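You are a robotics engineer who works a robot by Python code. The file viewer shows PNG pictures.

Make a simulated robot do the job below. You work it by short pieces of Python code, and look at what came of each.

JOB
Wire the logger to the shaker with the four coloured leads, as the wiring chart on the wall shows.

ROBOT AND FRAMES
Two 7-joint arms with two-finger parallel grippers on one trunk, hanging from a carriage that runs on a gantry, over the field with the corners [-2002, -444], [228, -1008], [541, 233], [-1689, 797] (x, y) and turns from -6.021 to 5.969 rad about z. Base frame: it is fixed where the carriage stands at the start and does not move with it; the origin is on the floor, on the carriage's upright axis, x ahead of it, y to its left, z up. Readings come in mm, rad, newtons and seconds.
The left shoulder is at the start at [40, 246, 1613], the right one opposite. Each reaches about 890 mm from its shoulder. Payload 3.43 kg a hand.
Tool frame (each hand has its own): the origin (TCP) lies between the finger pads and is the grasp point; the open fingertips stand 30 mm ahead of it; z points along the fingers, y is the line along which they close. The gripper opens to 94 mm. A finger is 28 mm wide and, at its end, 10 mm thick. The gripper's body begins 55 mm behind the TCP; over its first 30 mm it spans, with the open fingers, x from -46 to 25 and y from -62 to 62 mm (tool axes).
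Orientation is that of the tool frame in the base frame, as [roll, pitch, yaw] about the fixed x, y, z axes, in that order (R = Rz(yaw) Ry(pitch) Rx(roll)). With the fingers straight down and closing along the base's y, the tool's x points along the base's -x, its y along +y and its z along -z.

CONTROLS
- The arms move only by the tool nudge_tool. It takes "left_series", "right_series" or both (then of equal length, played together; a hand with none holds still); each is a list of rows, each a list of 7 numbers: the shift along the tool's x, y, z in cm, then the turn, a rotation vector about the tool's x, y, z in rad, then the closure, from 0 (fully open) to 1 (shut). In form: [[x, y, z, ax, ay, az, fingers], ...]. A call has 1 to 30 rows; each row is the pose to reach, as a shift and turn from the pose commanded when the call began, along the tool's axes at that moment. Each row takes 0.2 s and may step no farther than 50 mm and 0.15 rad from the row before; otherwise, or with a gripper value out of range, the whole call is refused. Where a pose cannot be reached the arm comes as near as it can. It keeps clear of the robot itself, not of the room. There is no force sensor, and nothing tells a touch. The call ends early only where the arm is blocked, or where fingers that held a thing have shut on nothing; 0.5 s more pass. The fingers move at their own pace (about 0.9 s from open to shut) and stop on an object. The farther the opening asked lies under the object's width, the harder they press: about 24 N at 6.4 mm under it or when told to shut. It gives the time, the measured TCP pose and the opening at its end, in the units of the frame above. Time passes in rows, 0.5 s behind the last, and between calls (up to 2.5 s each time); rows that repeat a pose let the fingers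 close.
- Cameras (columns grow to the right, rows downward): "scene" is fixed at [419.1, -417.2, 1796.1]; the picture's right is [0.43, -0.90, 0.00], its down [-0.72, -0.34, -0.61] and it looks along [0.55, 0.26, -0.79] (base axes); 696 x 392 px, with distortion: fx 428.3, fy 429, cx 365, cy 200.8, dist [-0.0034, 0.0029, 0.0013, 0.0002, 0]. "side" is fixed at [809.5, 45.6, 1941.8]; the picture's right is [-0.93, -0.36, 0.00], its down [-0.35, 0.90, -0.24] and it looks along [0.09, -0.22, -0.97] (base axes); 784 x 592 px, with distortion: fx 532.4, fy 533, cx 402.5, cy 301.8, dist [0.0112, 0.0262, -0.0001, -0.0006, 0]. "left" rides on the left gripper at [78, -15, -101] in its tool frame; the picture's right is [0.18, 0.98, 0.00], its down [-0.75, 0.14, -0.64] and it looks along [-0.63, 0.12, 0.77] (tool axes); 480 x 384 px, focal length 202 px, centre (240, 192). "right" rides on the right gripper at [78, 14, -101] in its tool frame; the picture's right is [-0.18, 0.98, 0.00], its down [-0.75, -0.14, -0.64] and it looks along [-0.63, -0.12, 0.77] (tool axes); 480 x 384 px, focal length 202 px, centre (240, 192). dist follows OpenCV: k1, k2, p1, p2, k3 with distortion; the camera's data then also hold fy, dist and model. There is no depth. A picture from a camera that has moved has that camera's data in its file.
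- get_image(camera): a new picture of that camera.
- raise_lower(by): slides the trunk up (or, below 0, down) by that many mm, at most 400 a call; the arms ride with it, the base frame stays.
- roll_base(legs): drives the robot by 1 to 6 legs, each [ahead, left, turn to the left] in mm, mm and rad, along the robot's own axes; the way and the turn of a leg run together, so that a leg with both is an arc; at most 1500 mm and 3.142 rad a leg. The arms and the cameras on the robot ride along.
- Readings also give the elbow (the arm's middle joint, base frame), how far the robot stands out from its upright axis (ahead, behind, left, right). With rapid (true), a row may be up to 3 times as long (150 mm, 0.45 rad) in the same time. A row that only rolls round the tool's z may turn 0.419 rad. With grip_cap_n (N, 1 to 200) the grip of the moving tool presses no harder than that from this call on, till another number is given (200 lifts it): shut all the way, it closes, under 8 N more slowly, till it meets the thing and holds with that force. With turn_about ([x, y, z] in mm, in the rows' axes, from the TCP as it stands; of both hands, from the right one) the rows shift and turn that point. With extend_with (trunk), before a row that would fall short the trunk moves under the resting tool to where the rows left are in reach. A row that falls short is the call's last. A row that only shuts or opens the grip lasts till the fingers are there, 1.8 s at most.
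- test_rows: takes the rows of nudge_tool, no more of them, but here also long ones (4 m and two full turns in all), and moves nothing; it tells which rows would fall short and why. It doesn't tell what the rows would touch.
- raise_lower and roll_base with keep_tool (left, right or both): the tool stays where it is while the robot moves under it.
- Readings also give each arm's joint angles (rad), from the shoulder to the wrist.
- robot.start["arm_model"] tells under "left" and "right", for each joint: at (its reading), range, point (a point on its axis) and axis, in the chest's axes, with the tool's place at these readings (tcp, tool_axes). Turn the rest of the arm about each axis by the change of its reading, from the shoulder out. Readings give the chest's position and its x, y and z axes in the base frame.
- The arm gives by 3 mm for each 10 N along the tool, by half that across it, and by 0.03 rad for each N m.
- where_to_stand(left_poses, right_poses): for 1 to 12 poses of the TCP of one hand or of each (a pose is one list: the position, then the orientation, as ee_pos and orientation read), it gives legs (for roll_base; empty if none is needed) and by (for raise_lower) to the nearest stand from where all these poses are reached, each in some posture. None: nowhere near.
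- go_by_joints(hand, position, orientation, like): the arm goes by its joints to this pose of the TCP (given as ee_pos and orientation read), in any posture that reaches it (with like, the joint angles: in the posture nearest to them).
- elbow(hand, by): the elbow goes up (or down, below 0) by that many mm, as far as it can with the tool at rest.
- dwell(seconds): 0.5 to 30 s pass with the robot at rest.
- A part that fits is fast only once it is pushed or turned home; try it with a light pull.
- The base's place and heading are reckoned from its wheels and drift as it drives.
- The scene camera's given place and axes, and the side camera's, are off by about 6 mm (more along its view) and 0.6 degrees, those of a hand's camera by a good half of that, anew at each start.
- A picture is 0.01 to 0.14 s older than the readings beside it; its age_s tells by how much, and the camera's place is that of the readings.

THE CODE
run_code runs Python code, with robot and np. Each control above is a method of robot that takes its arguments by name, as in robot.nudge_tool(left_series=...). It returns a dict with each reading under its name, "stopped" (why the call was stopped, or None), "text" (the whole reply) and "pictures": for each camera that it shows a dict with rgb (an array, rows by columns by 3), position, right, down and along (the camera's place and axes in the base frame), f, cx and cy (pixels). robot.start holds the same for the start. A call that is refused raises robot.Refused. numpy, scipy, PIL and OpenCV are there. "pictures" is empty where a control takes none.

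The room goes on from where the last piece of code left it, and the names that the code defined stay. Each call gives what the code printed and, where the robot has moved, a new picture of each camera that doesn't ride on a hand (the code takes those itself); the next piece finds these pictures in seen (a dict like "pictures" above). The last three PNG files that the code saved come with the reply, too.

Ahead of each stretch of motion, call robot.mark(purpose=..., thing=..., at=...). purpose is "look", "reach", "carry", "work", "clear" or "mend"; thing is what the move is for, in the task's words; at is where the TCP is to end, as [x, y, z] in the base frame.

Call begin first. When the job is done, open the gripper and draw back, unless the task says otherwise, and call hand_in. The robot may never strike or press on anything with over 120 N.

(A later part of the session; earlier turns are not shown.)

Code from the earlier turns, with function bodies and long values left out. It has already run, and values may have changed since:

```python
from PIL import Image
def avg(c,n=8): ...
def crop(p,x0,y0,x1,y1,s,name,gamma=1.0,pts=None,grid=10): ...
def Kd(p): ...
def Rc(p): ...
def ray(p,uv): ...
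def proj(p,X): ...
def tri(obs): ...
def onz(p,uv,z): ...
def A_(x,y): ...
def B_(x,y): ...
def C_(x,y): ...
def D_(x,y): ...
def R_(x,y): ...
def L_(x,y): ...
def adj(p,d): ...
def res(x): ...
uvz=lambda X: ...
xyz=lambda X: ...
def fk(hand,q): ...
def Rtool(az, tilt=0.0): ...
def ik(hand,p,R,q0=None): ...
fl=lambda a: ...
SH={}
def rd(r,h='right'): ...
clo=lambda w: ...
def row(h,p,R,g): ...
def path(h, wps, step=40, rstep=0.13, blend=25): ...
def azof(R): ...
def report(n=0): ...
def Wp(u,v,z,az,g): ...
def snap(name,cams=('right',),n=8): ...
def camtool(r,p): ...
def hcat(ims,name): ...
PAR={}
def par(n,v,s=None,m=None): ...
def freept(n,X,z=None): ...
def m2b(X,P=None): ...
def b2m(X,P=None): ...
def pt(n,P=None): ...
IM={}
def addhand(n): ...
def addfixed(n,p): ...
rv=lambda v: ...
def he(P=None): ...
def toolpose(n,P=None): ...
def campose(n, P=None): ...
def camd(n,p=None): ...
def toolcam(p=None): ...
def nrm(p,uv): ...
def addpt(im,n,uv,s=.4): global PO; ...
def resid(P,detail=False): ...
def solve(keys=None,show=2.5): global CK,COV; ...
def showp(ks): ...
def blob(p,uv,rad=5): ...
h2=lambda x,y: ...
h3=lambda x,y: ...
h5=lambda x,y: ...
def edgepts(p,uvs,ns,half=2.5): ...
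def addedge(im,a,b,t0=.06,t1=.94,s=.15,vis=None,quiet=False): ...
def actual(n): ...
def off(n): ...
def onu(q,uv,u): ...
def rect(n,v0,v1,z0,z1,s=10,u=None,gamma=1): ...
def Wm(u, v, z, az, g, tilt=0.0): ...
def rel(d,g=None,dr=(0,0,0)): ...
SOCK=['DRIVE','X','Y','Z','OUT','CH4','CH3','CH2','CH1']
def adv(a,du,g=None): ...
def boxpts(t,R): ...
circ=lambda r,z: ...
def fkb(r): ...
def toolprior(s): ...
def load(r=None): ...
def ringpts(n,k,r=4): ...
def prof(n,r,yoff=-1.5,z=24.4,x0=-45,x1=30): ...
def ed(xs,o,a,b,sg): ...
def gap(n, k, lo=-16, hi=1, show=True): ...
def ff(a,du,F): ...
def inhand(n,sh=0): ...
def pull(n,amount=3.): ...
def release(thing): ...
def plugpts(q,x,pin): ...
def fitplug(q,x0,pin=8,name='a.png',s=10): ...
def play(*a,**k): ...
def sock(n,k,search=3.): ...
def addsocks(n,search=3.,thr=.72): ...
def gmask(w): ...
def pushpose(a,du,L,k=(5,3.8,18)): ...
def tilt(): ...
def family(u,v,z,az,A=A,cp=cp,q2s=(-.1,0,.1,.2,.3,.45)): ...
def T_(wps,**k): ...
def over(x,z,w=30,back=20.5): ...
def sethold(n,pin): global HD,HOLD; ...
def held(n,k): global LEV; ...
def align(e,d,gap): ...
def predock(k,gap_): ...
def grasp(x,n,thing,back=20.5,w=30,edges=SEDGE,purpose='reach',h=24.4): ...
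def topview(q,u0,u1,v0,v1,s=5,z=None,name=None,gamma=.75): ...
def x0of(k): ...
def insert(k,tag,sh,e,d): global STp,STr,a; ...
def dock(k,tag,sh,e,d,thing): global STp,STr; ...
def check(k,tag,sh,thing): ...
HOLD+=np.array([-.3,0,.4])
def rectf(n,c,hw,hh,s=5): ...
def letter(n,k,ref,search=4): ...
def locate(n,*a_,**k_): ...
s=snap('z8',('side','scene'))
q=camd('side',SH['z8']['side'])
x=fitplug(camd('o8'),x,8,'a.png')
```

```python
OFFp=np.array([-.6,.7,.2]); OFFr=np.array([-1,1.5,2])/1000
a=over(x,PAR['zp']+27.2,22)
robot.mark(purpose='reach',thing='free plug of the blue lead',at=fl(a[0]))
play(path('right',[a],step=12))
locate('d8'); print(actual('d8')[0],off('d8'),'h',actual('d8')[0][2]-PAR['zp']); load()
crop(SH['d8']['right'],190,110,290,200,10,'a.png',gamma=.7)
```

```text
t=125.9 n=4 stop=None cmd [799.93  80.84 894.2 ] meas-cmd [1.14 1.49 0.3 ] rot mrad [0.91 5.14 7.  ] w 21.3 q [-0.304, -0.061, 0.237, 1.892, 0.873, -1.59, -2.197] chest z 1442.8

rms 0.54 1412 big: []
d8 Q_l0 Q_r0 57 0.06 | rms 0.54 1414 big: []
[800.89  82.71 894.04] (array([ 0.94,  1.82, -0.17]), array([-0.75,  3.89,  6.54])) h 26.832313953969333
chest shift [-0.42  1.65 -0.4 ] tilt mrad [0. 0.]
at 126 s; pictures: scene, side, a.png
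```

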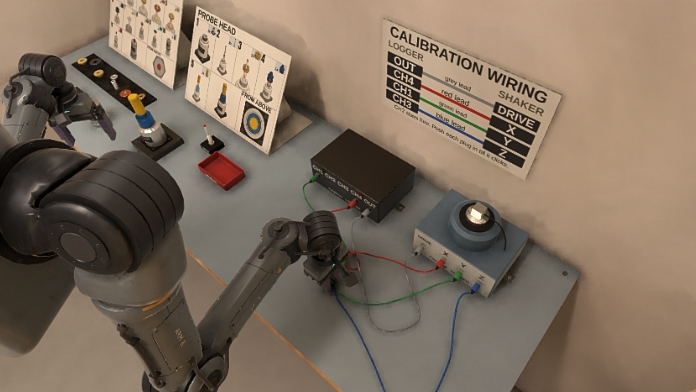

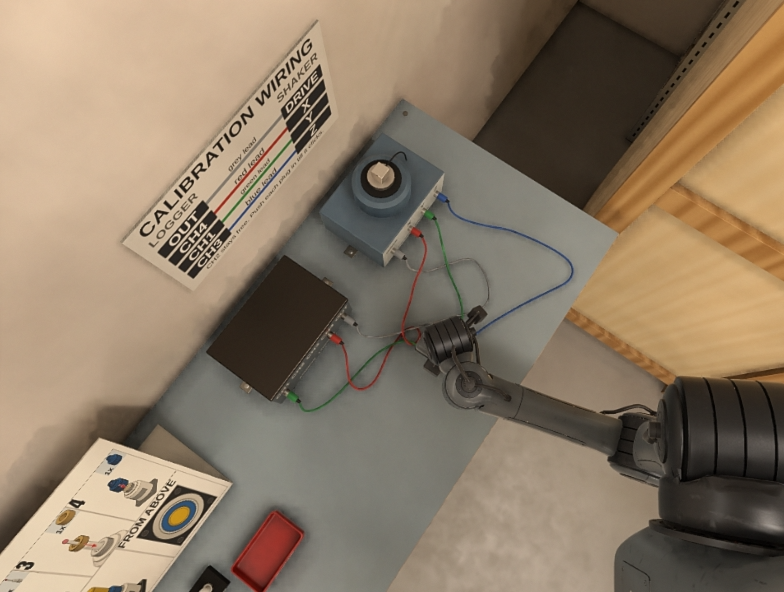

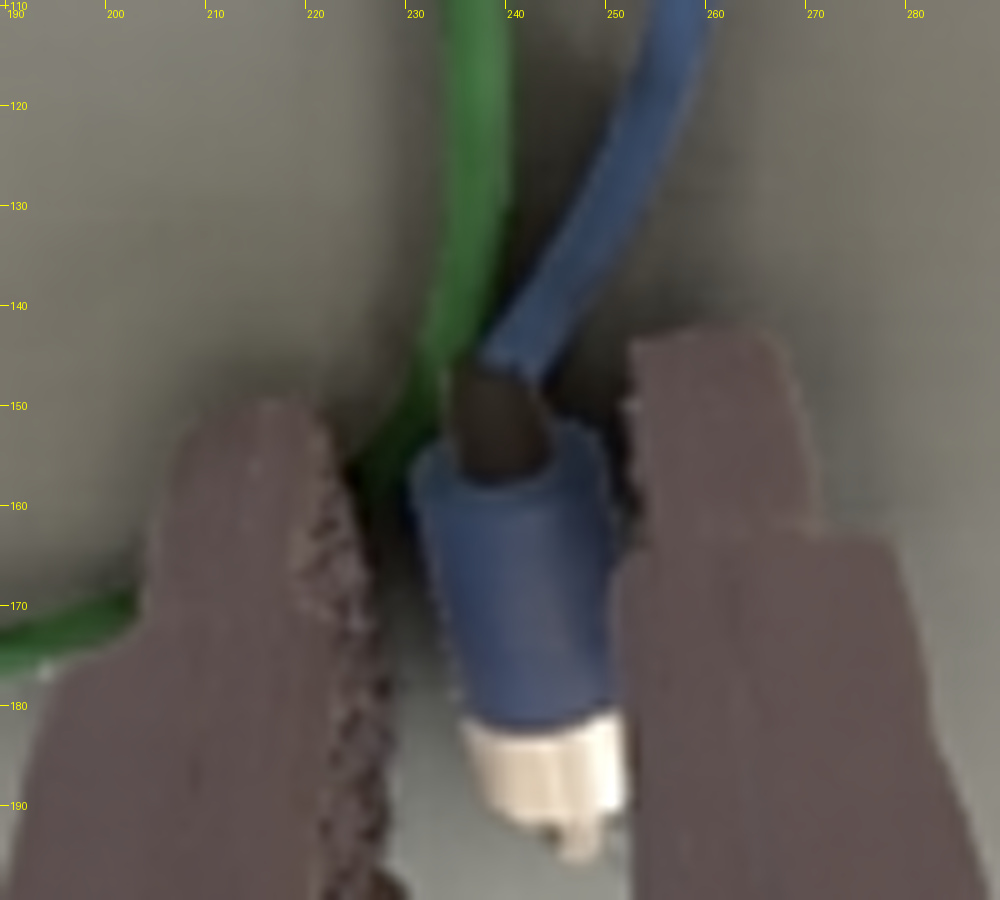

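```python
play([rel([-1.3,-.6,0]),rel([-1.3,-.6,0],1.)])
locate('c8'); print(actual('c8')[0],off('c8'),'h',actual('c8')[0][2]-PAR['zp']); load()
sethold('c8',9.3); print(HOLD,HD)
hcat([crop(SH[m]['right'],205,120,275,200,7,None,gamma=.7) for m in('c7','c8')],'a.png')
```

```text
t=126.7 n=2 stop=None cmd [798.63  80.24 894.2 ] meas-cmd [ 1.65 -0.48  0.2 ] rot mrad [-0.03  3.11 -3.  ] w 12.9 q [-0.307, -0.063, 0.239, 1.895, 0.874, -1.59, -2.194] chest z 1442.8

rms 0.54 1420 big: []
c8 Q_l0 Q_r0 56 0.07 | rms 0.54 1422 big: []
[800.15  81.28 894.25] (array([1.5 , 0.99, 0.04]), array([-0.9 ,  3.01, -2.17])) h 27.042562452834773
chest shift [-0.49  1.53 -0.4 ] tilt mrad [0. 0.]
apparent [-19.12 -10.79] collar in tool [-21.4   -0.35  27.04] axis [-1000.       0.       0.13]
[-30.7    0.    27.05] [-1.  0.  0.]
at 127 s; pictures: scene, side, a.png
```

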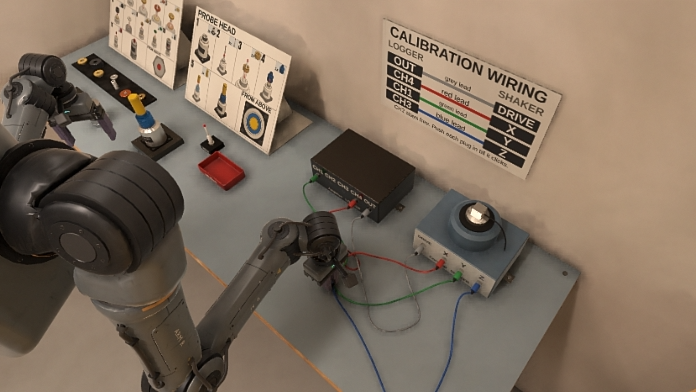

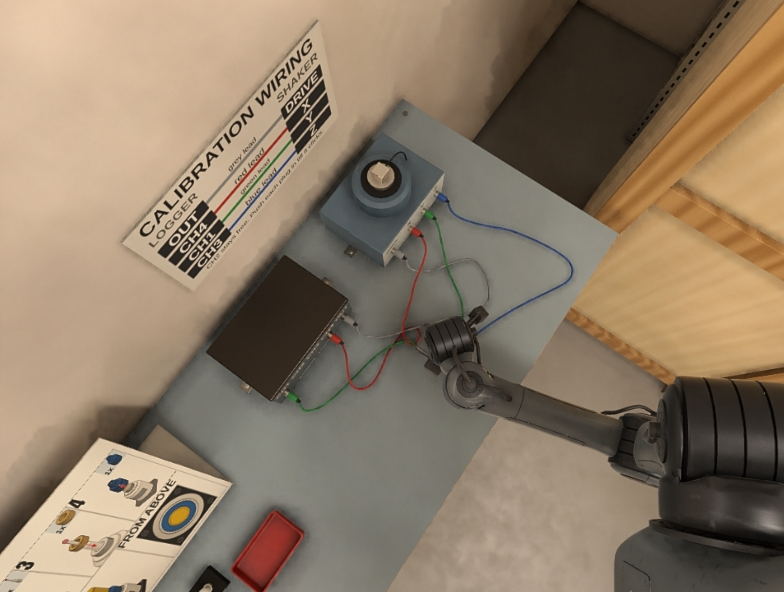

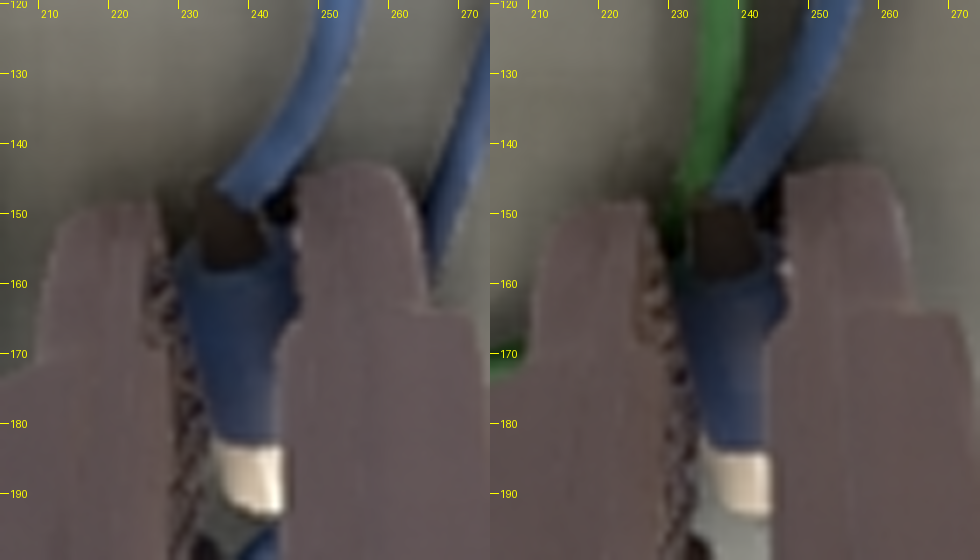

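```python
OFFp=np.array([0,.5,.4]); OFFr=np.array([0,0,2.])/1000
robot.mark(purpose='carry',thing='blue plug to logger CH3',at=fl(predock('CH3',9)[0]))
w1=Wm(830,140,942,55,1.)
print(T_([rel([0,0,40]),w1,Wm(915,215,942,8,1.),predock('CH3',9)]))
play(path('right',[rel([-3,0,38]),w1],step=26,rstep=.13,blend=22))
snap('m8',('right','side','scene'))
Image.fromarray(SH['m8']['right']['rgb']).resize((960,768),Image.BICUBIC).save('c.png')
```

```text
every row is in reach
None
t=128.8 n=8 stop=None cmd [829.96 139.45 941.6 ] meas-cmd [ 0.9  -0.38  0.9 ] rot mrad [-4.    4.74  4.09] w 12.6 q [-0.201, 0.251, -0.127, 1.916, 1.098, -1.813, -1.353] chest z 1442.9
at 129 s; pictures: scene, side, c.png
```

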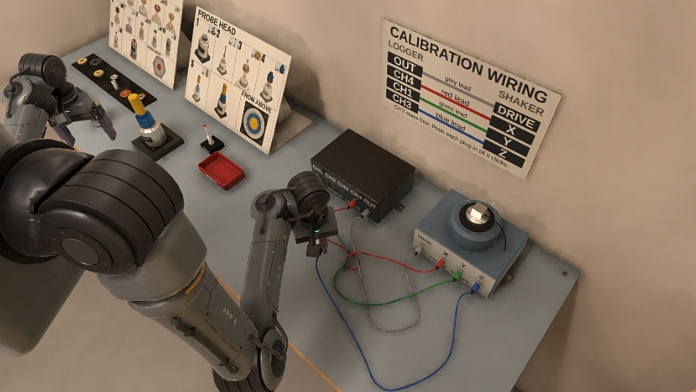

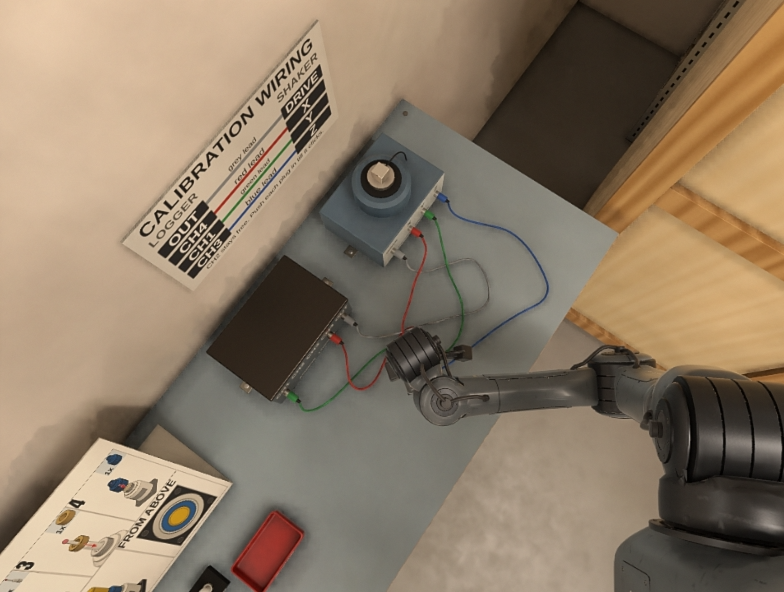

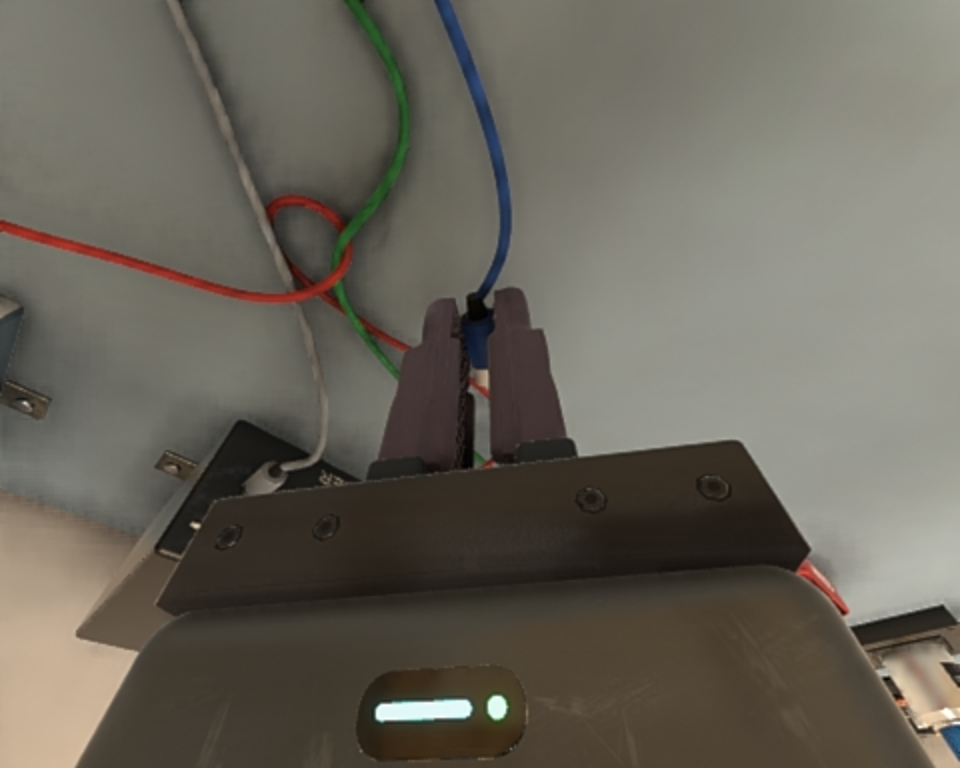

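```python
play(path('right',[Wm(915,217,941,8,1.),predock('CH3',9)],step=28,rstep=.13,blend=24))
locate('p8'); e,d=held('p8','CH3'); inhand('c8',1.5); inhand('p8',1.5)
crop(SH['p8']['right'],190,125,290,245,8,'a.png',gamma=.6,pts=ringpts('p8','CH3',3.9))
Image.fromarray(SH['p8']['right']['rgb']).resize((960,768),Image.BICUBIC).save('c.png')
```

```text
t=132.2 n=10 stop=None cmd [967.52 219.27 930.9 ] meas-cmd [ 0.47 -0.85 -0.2 ] rot mrad [0.59 1.13 5.84] w 12.6 q [0.215, 0.065, 0.061, 1.442, 0.538, -1.674, -0.094] chest z 1442.8
CH2 0.83 [0.35 0.21] | 
rms 0.54 1430 big: []
p8 P_l0 P_r0 27 0.13 | p8 P_l P_l0 44 0.07 | p8 Q_l0 Q_r0 78 0.07 | rms 0.54 1436 big: []
p8 tcp [967.72 219.14 931.05] socket-tip [8.91 0.51 0.3 ] plug yaw,pitch mrad [ 2.87 -1.46] off [ 0.13 -0.14  0.15] [1.38 1.46 4.87]
c8 in hand [-19.12 -10.79   8.11]
p8 in hand [-19.13 -10.82   8.03]
at 132 s; pictures: scene, side, a.png, c.png
```

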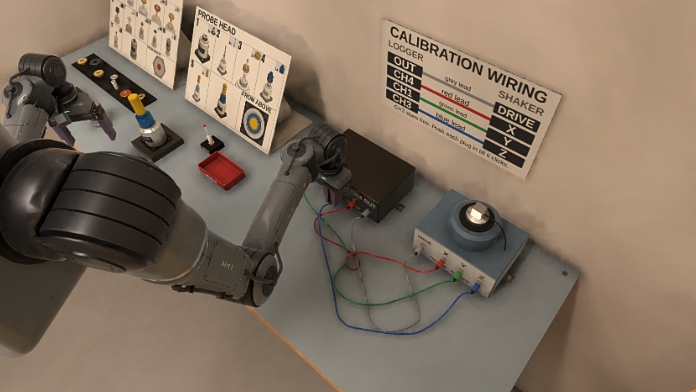

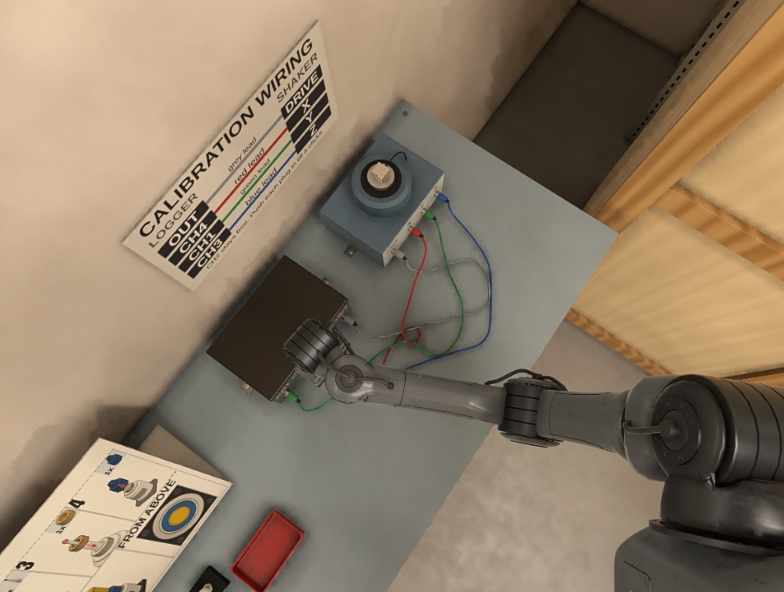

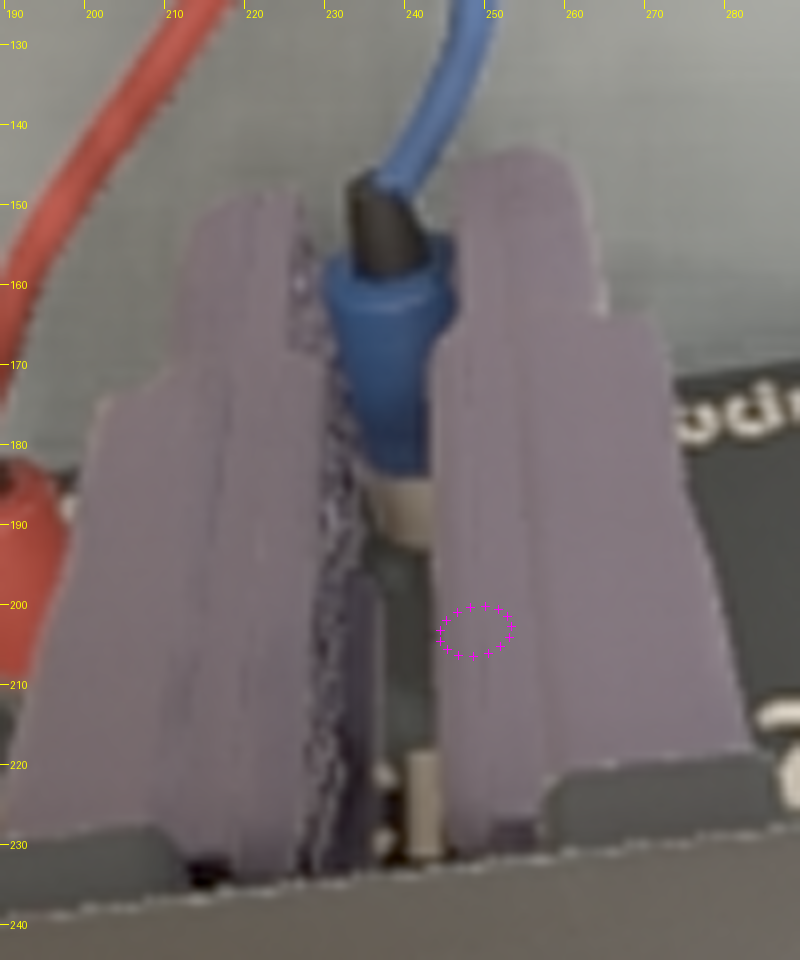

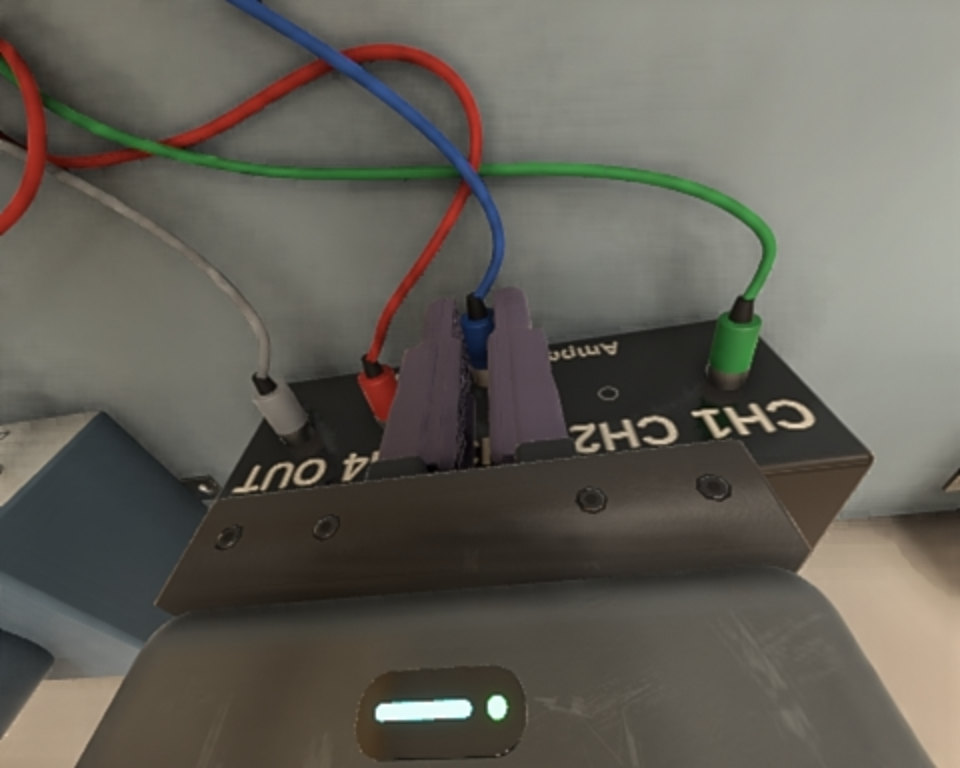

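```python
dock('CH3','8',1.5,e,d,'push blue plug home in logger CH3')
```

```text
t=133.2 n=2 stop=None cmd [974.19 219.65 931.06] meas-cmd [-0.59 -0.54  0.84] rot mrad [0.59 1.86 7.56] w 12.6 q [0.232, 0.065, 0.066, 1.419, 0.532, -1.669, -0.098] chest z 1442.8
CH2 0.8 [0.53 0.38] | 
rms 0.54 1444 big: []
q8 P_l0 P_r0 23 0.11 | q8 P_l P_l0 38 0.07 | q8 Q_l0 Q_r0 82 0.1 | rms 0.54 1450 big: []
q8 tcp [973.84 219.88 931.61] socket-tip [ 2.79 -0.28 -0.25] plug yaw,pitch mrad [ 4.56 -1.88] off [-0.41  0.23  0.55] [1.21 2.61 7.27]
t=133.9 n=2 stop=None cmd [980.13 219.44 930.83] meas-cmd [-1.18 -0.31  1.27] rot mrad [ 0.62  6.73 -1.17] w 12.6 q [0.25, 0.066, 0.07, 1.398, 0.531, -1.667, -0.091] chest z 1442.8
chest shift [-0.88  1.43 -0.4 ] tilt mrad [0.46 0.22]
CH2 0.84 [ 0.32 -0.04] | 
rms 0.54 1458 big: []
i8 P_l0 P_r0 23 0.1 | i8 P_l P_l0 37 0.07 | i8 Q_l0 Q_r0 75 0.09 | rms 0.54 1464 big: []
i8 tcp [978.58 219.96 932.13] socket-tip [-1.88 -0.03 -0.7 ] plug yaw,pitch mrad [-5.68 -4.23] off [-1.61  0.52  1.3 ] [ 0.71  6.83 -0.69]
i8 in hand [-22.22 -11.     8.08]
i8 CH3 edges [(-46.55, -5), (-44.65, -5), (-40.15, -7), (-37.35, 11), (-34.05, -8), (-15.1, 15)]
t=135.0 n=4 stop=None cmd [994.75 219.44 935.03] meas-cmd [-8.25 -0.37 -3.53] rot mrad [-2.6  29.15  1.81] w 12.6 q [0.279, 0.072, 0.077, 1.363, 0.522, -1.662, -0.094] chest z 1443.1
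chest shift [-1.77  0.48 -0.1 ] tilt mrad [2.5  0.32]
CH2 0.78 [-0.76  1.3 ] | 
rms 0.54 1472 big: []
hh8 P_l0 P_r0 17 0.11 | hh8 P_l P_l0 31 0.04 | hh8 Q_l0 Q_r0 80 0.1 | rms 0.54 1478 big: []
hh8 tcp [985.76 219.98 932.11] socket-tip [-9.03 -0.03 -0.65] plug yaw,pitch mrad [-2.16 -5.31] off [-9.06  0.54 -2.91] [-3.87 30.33  2.8 ]
hh8 in hand [-14.69 -10.95   8.07]
hh8 CH3 edges [(-39.5, -6), (-37.75, -5), (-33.1, -6), (-30.15, 11), (-26.85, -8), (-8.0, 17), (-4.7, -5)]
at 135 s; pictures: scene, side, c.png
```

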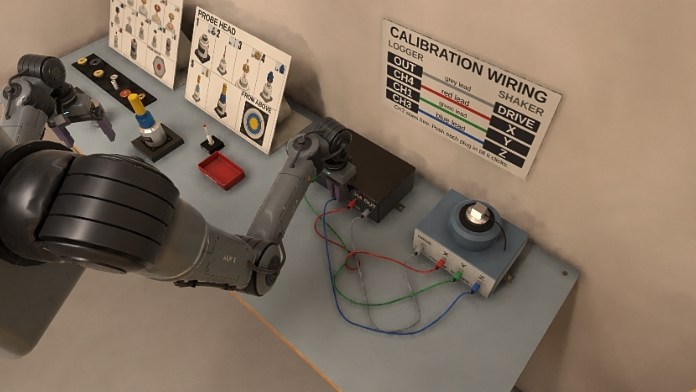

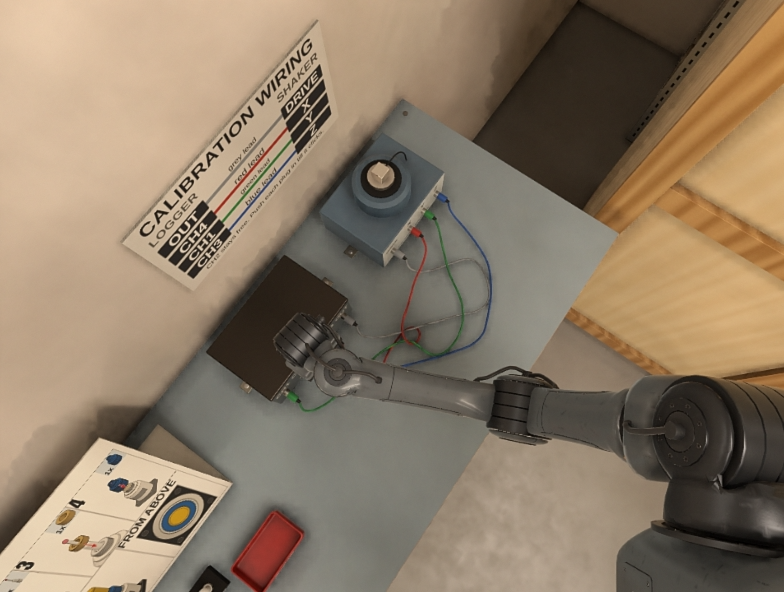

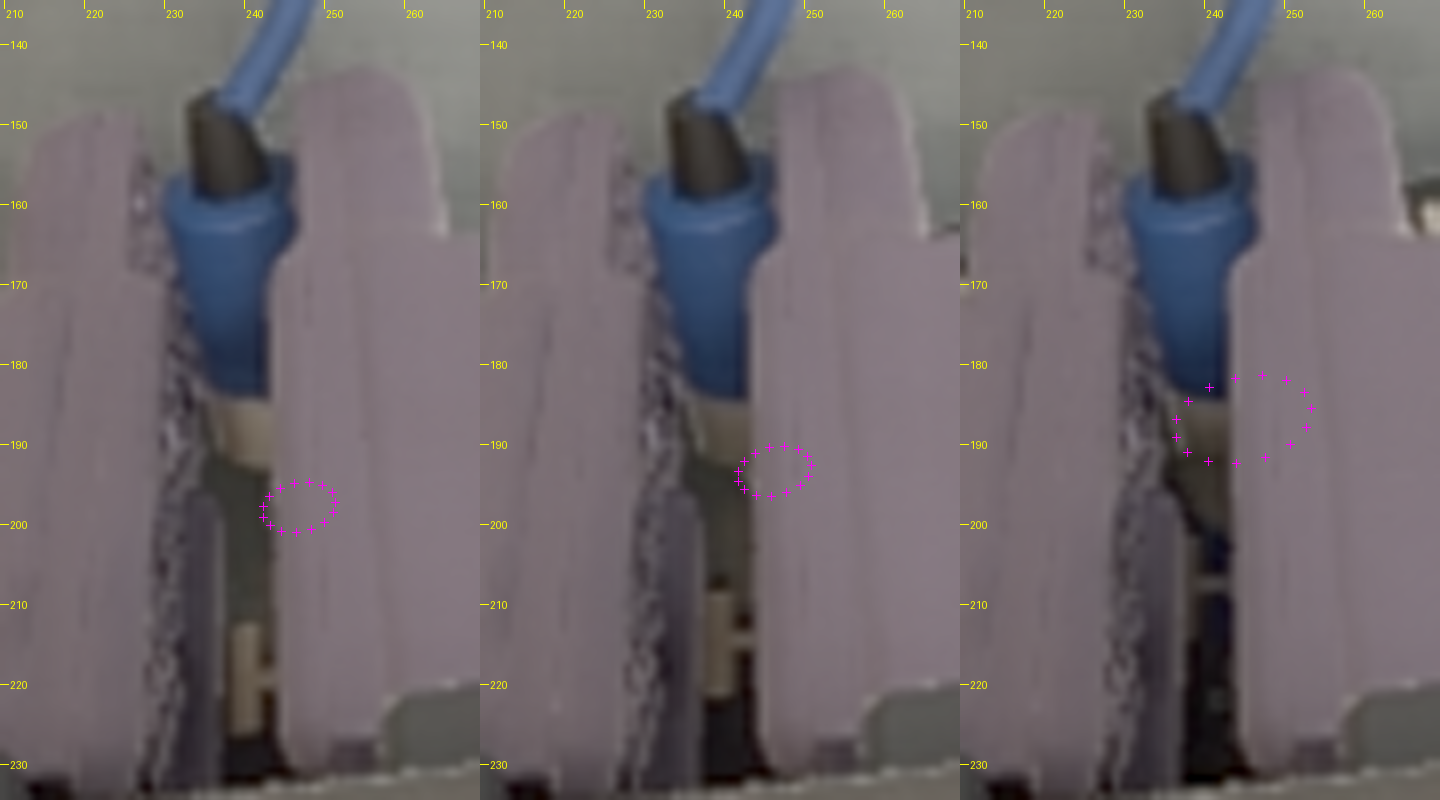

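```python
STp,STr=off('q8')
check('CH3','8',1.5,'blue plug in CH3')
hcat([crop(SH[m]['right'],210,135,270,235,8,None,gamma=.6,pts=ringpts(m,'CH3',7)) for m in('hh8','t8')],'c.png')
```

```text
hh8 tcp [985.76 219.98 932.11] socket-tip [-9.03 -0.03 -0.65] plug yaw,pitch mrad [-2.16 -5.31] off [-9.06  0.54 -2.91] [-3.87 30.33  2.8 ]
t=136.0 n=3 stop=None cmd [983.11 219.44 930.36] meas-cmd [ 3.2  -0.42  1.14] rot mrad [ 0.61 -6.19  0.83] w 12.6 q [0.265, 0.066, 0.079, 1.377, 0.524, -1.66, -0.094] chest z 1443.0
chest shift [-0.39  0.31 -0.2 ] tilt mrad [-0.53  0.07]
CH2 0.82 [-0.6  0.5] | 
rms 0.54 1486 big: []
t8 P_l0 P_r0 19 0.09 | t8 P_l P_l0 31 0.08 | t8 Q_l0 Q_r0 65 0.09 | rms 0.54 1492 big: []
t8 tcp [985.63 219.88 932.22] socket-tip [-8.98  0.03 -0.84] plug yaw,pitch mrad [-3.86 -2.56] off [2.46 0.44 1.86] [-0.47 -6.75  1.14]
t8 CH3 edges [(-39.55, -6), (-37.75, -5), (-33.1, -5), (-30.2, 11), (-26.9, -8), (-8.0, 17), (-4.95, -5), (0.9, 4)]
t8 in hand [-14.67 -10.88   8.12]
at 136 s; pictures: scene, side, c.png
```

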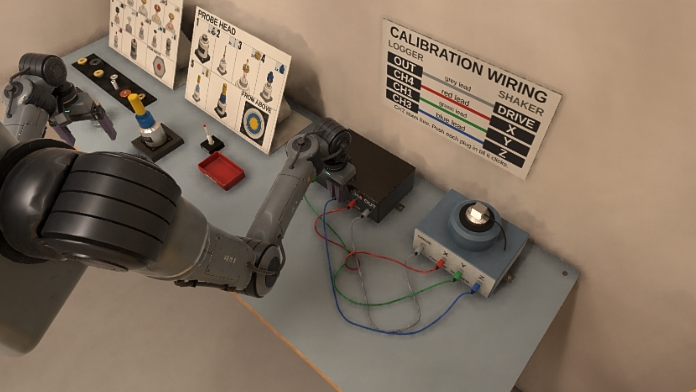

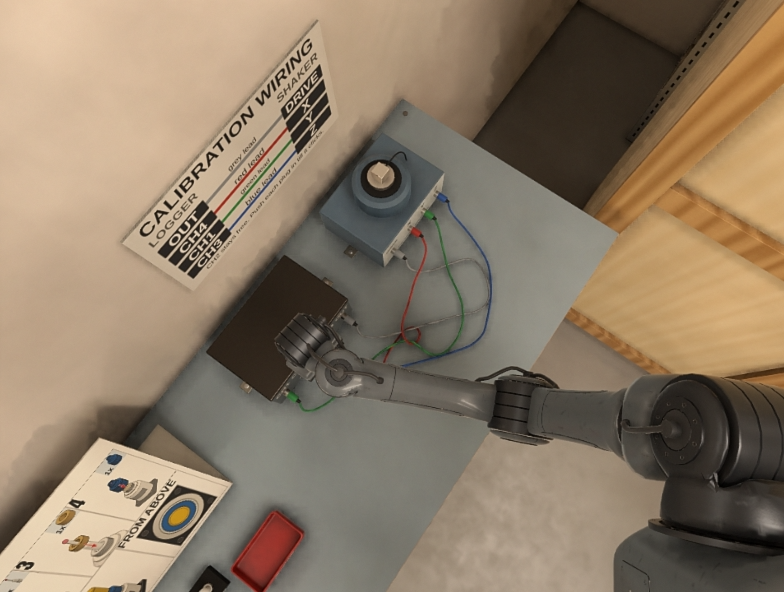

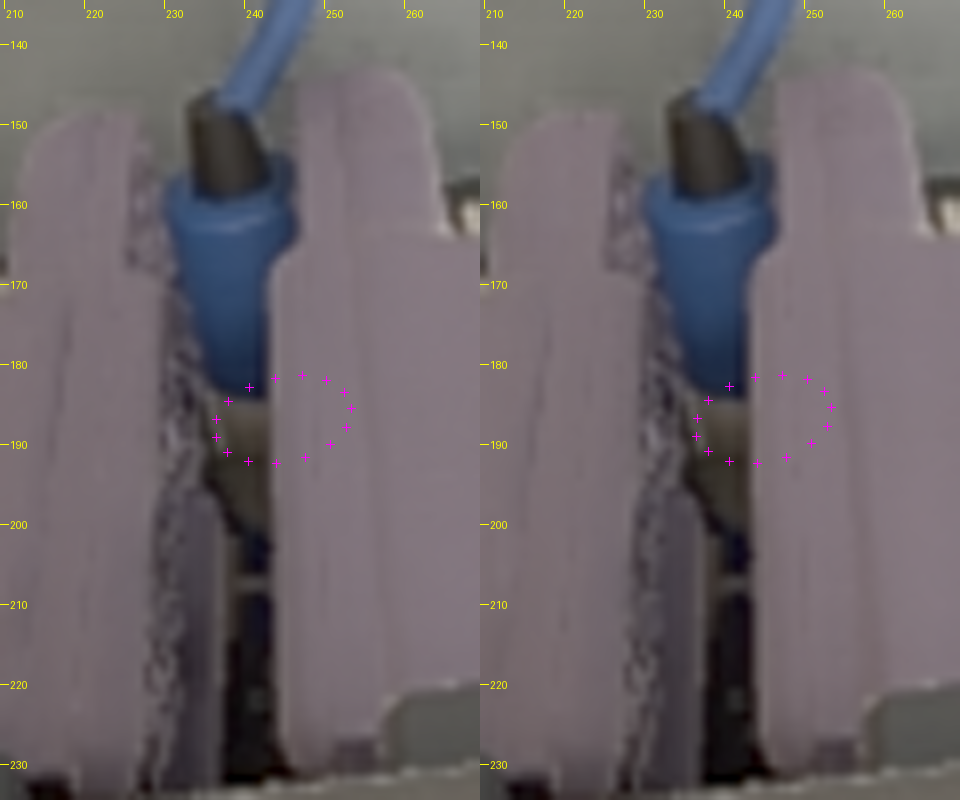

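```python
end=Wm(840,200,1020,0,0.)
T_([rel([-1,0,23],clo(30)),end])
release('blue plug in CH3'); SOCK.remove('CH3')
robot.mark(purpose='clear',thing='blue plug in CH3',at=fl(end[0]))
play(path('right',[rel([-3,0,24]),end],step=30,rstep=.13,blend=11))
s=snap('fin',('right','side','scene'))
topview(camd('side',s['side']),880,1040,-240,350,s=2.5,z=904.2,name='a.png')
crop(s['scene'],290,90,580,340,4,'b.png',gamma=.7)
Image.fromarray(s['right']['rgb']).resize((960,768),Image.BICUBIC).save('c.png')
```

```text
every row is in reach
t=136.8 n=1 stop=None cmd [984.61 219.44 930.96] meas-cmd [-0.68  0.01 -0.36] rot mrad [ 1.64 -0.19 -1.18] w 29.4 q [0.267, 0.066, 0.08, 1.374, 0.522, -1.667, -0.094] chest z 1443.1
t=139.4 n=8 stop=None cmd [ 839.94  199.45 1019.6 ] meas-cmd [-0.54  0.47 -2.3 ] rot mrad [-0.59 -5.    2.84] w 94.1 q [-0.14, 0.012, 0.098, 2.087, 0.063, -1.946, 0.361] chest z 1443.1
at 139 s; pictures: scene, side, a.png, b.png, c.png
```

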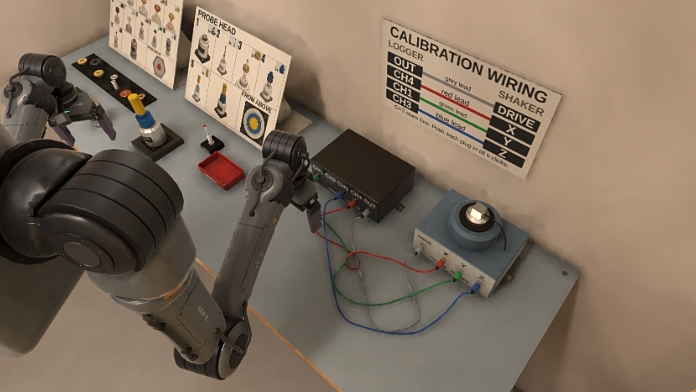

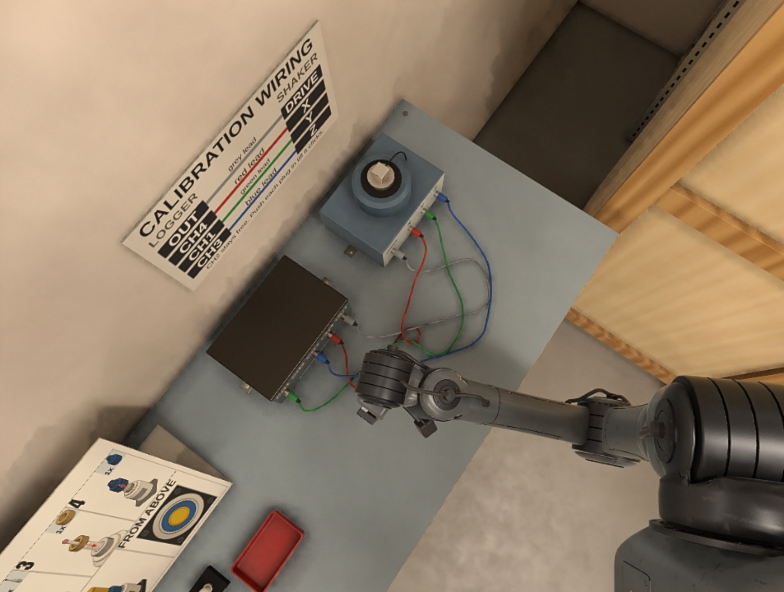

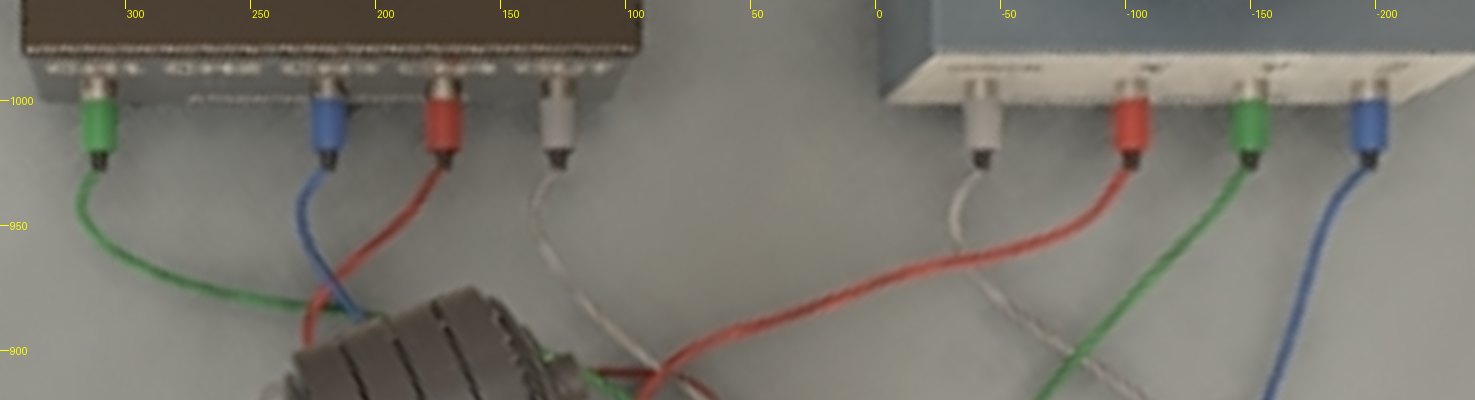

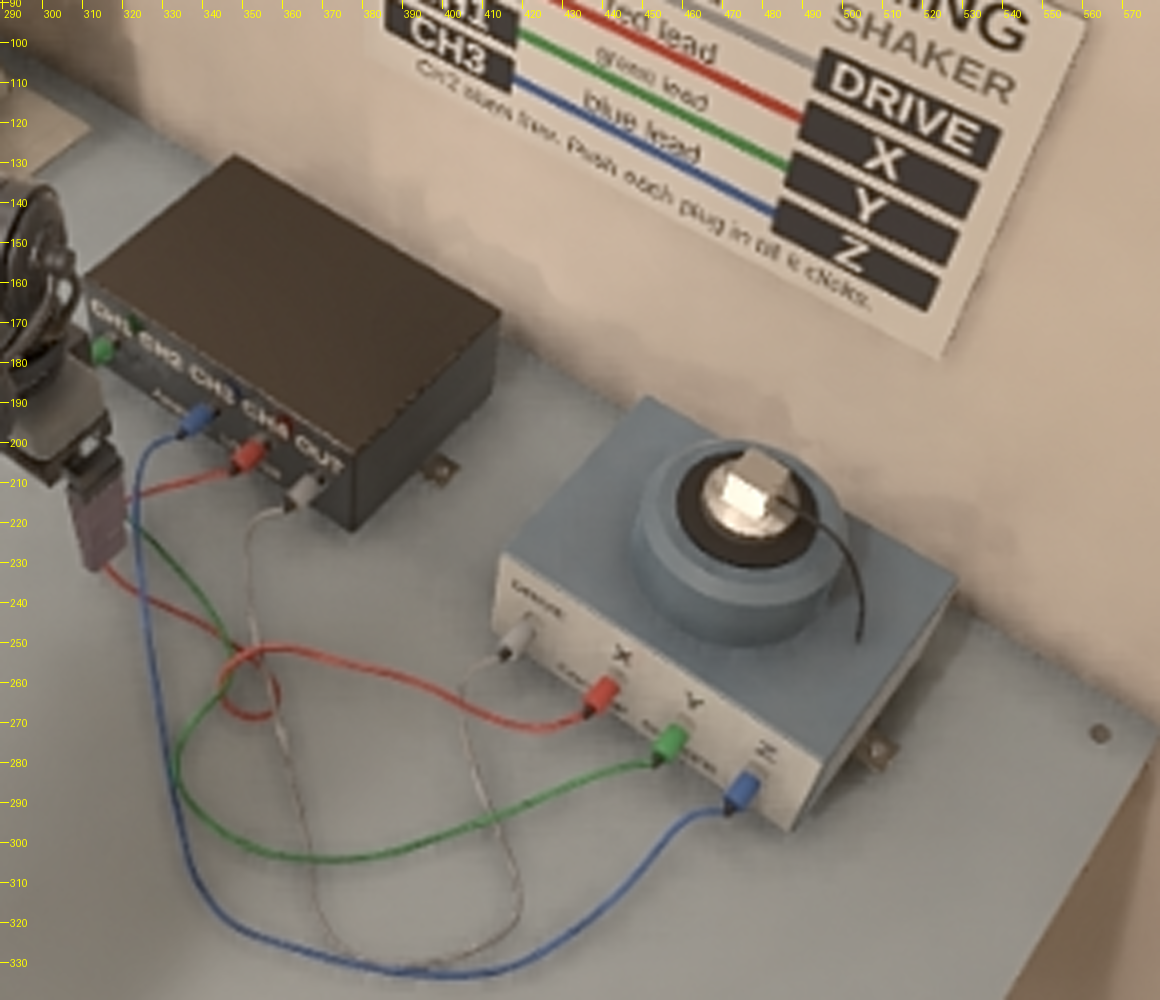

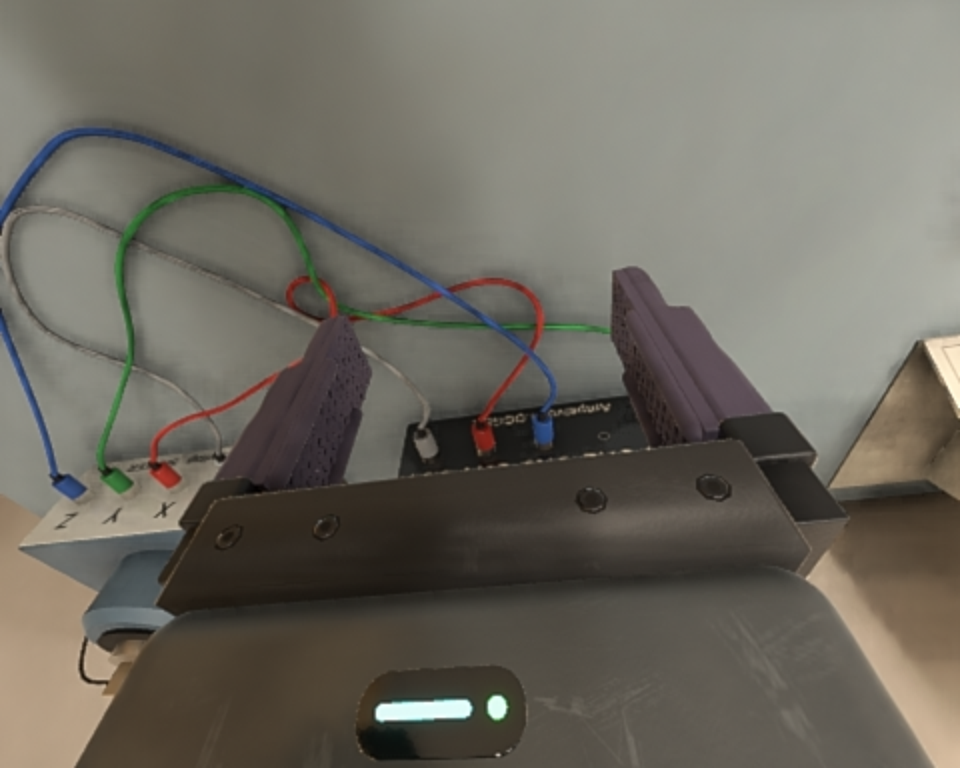

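Request:
hand_in()

```text
Handed in.
```

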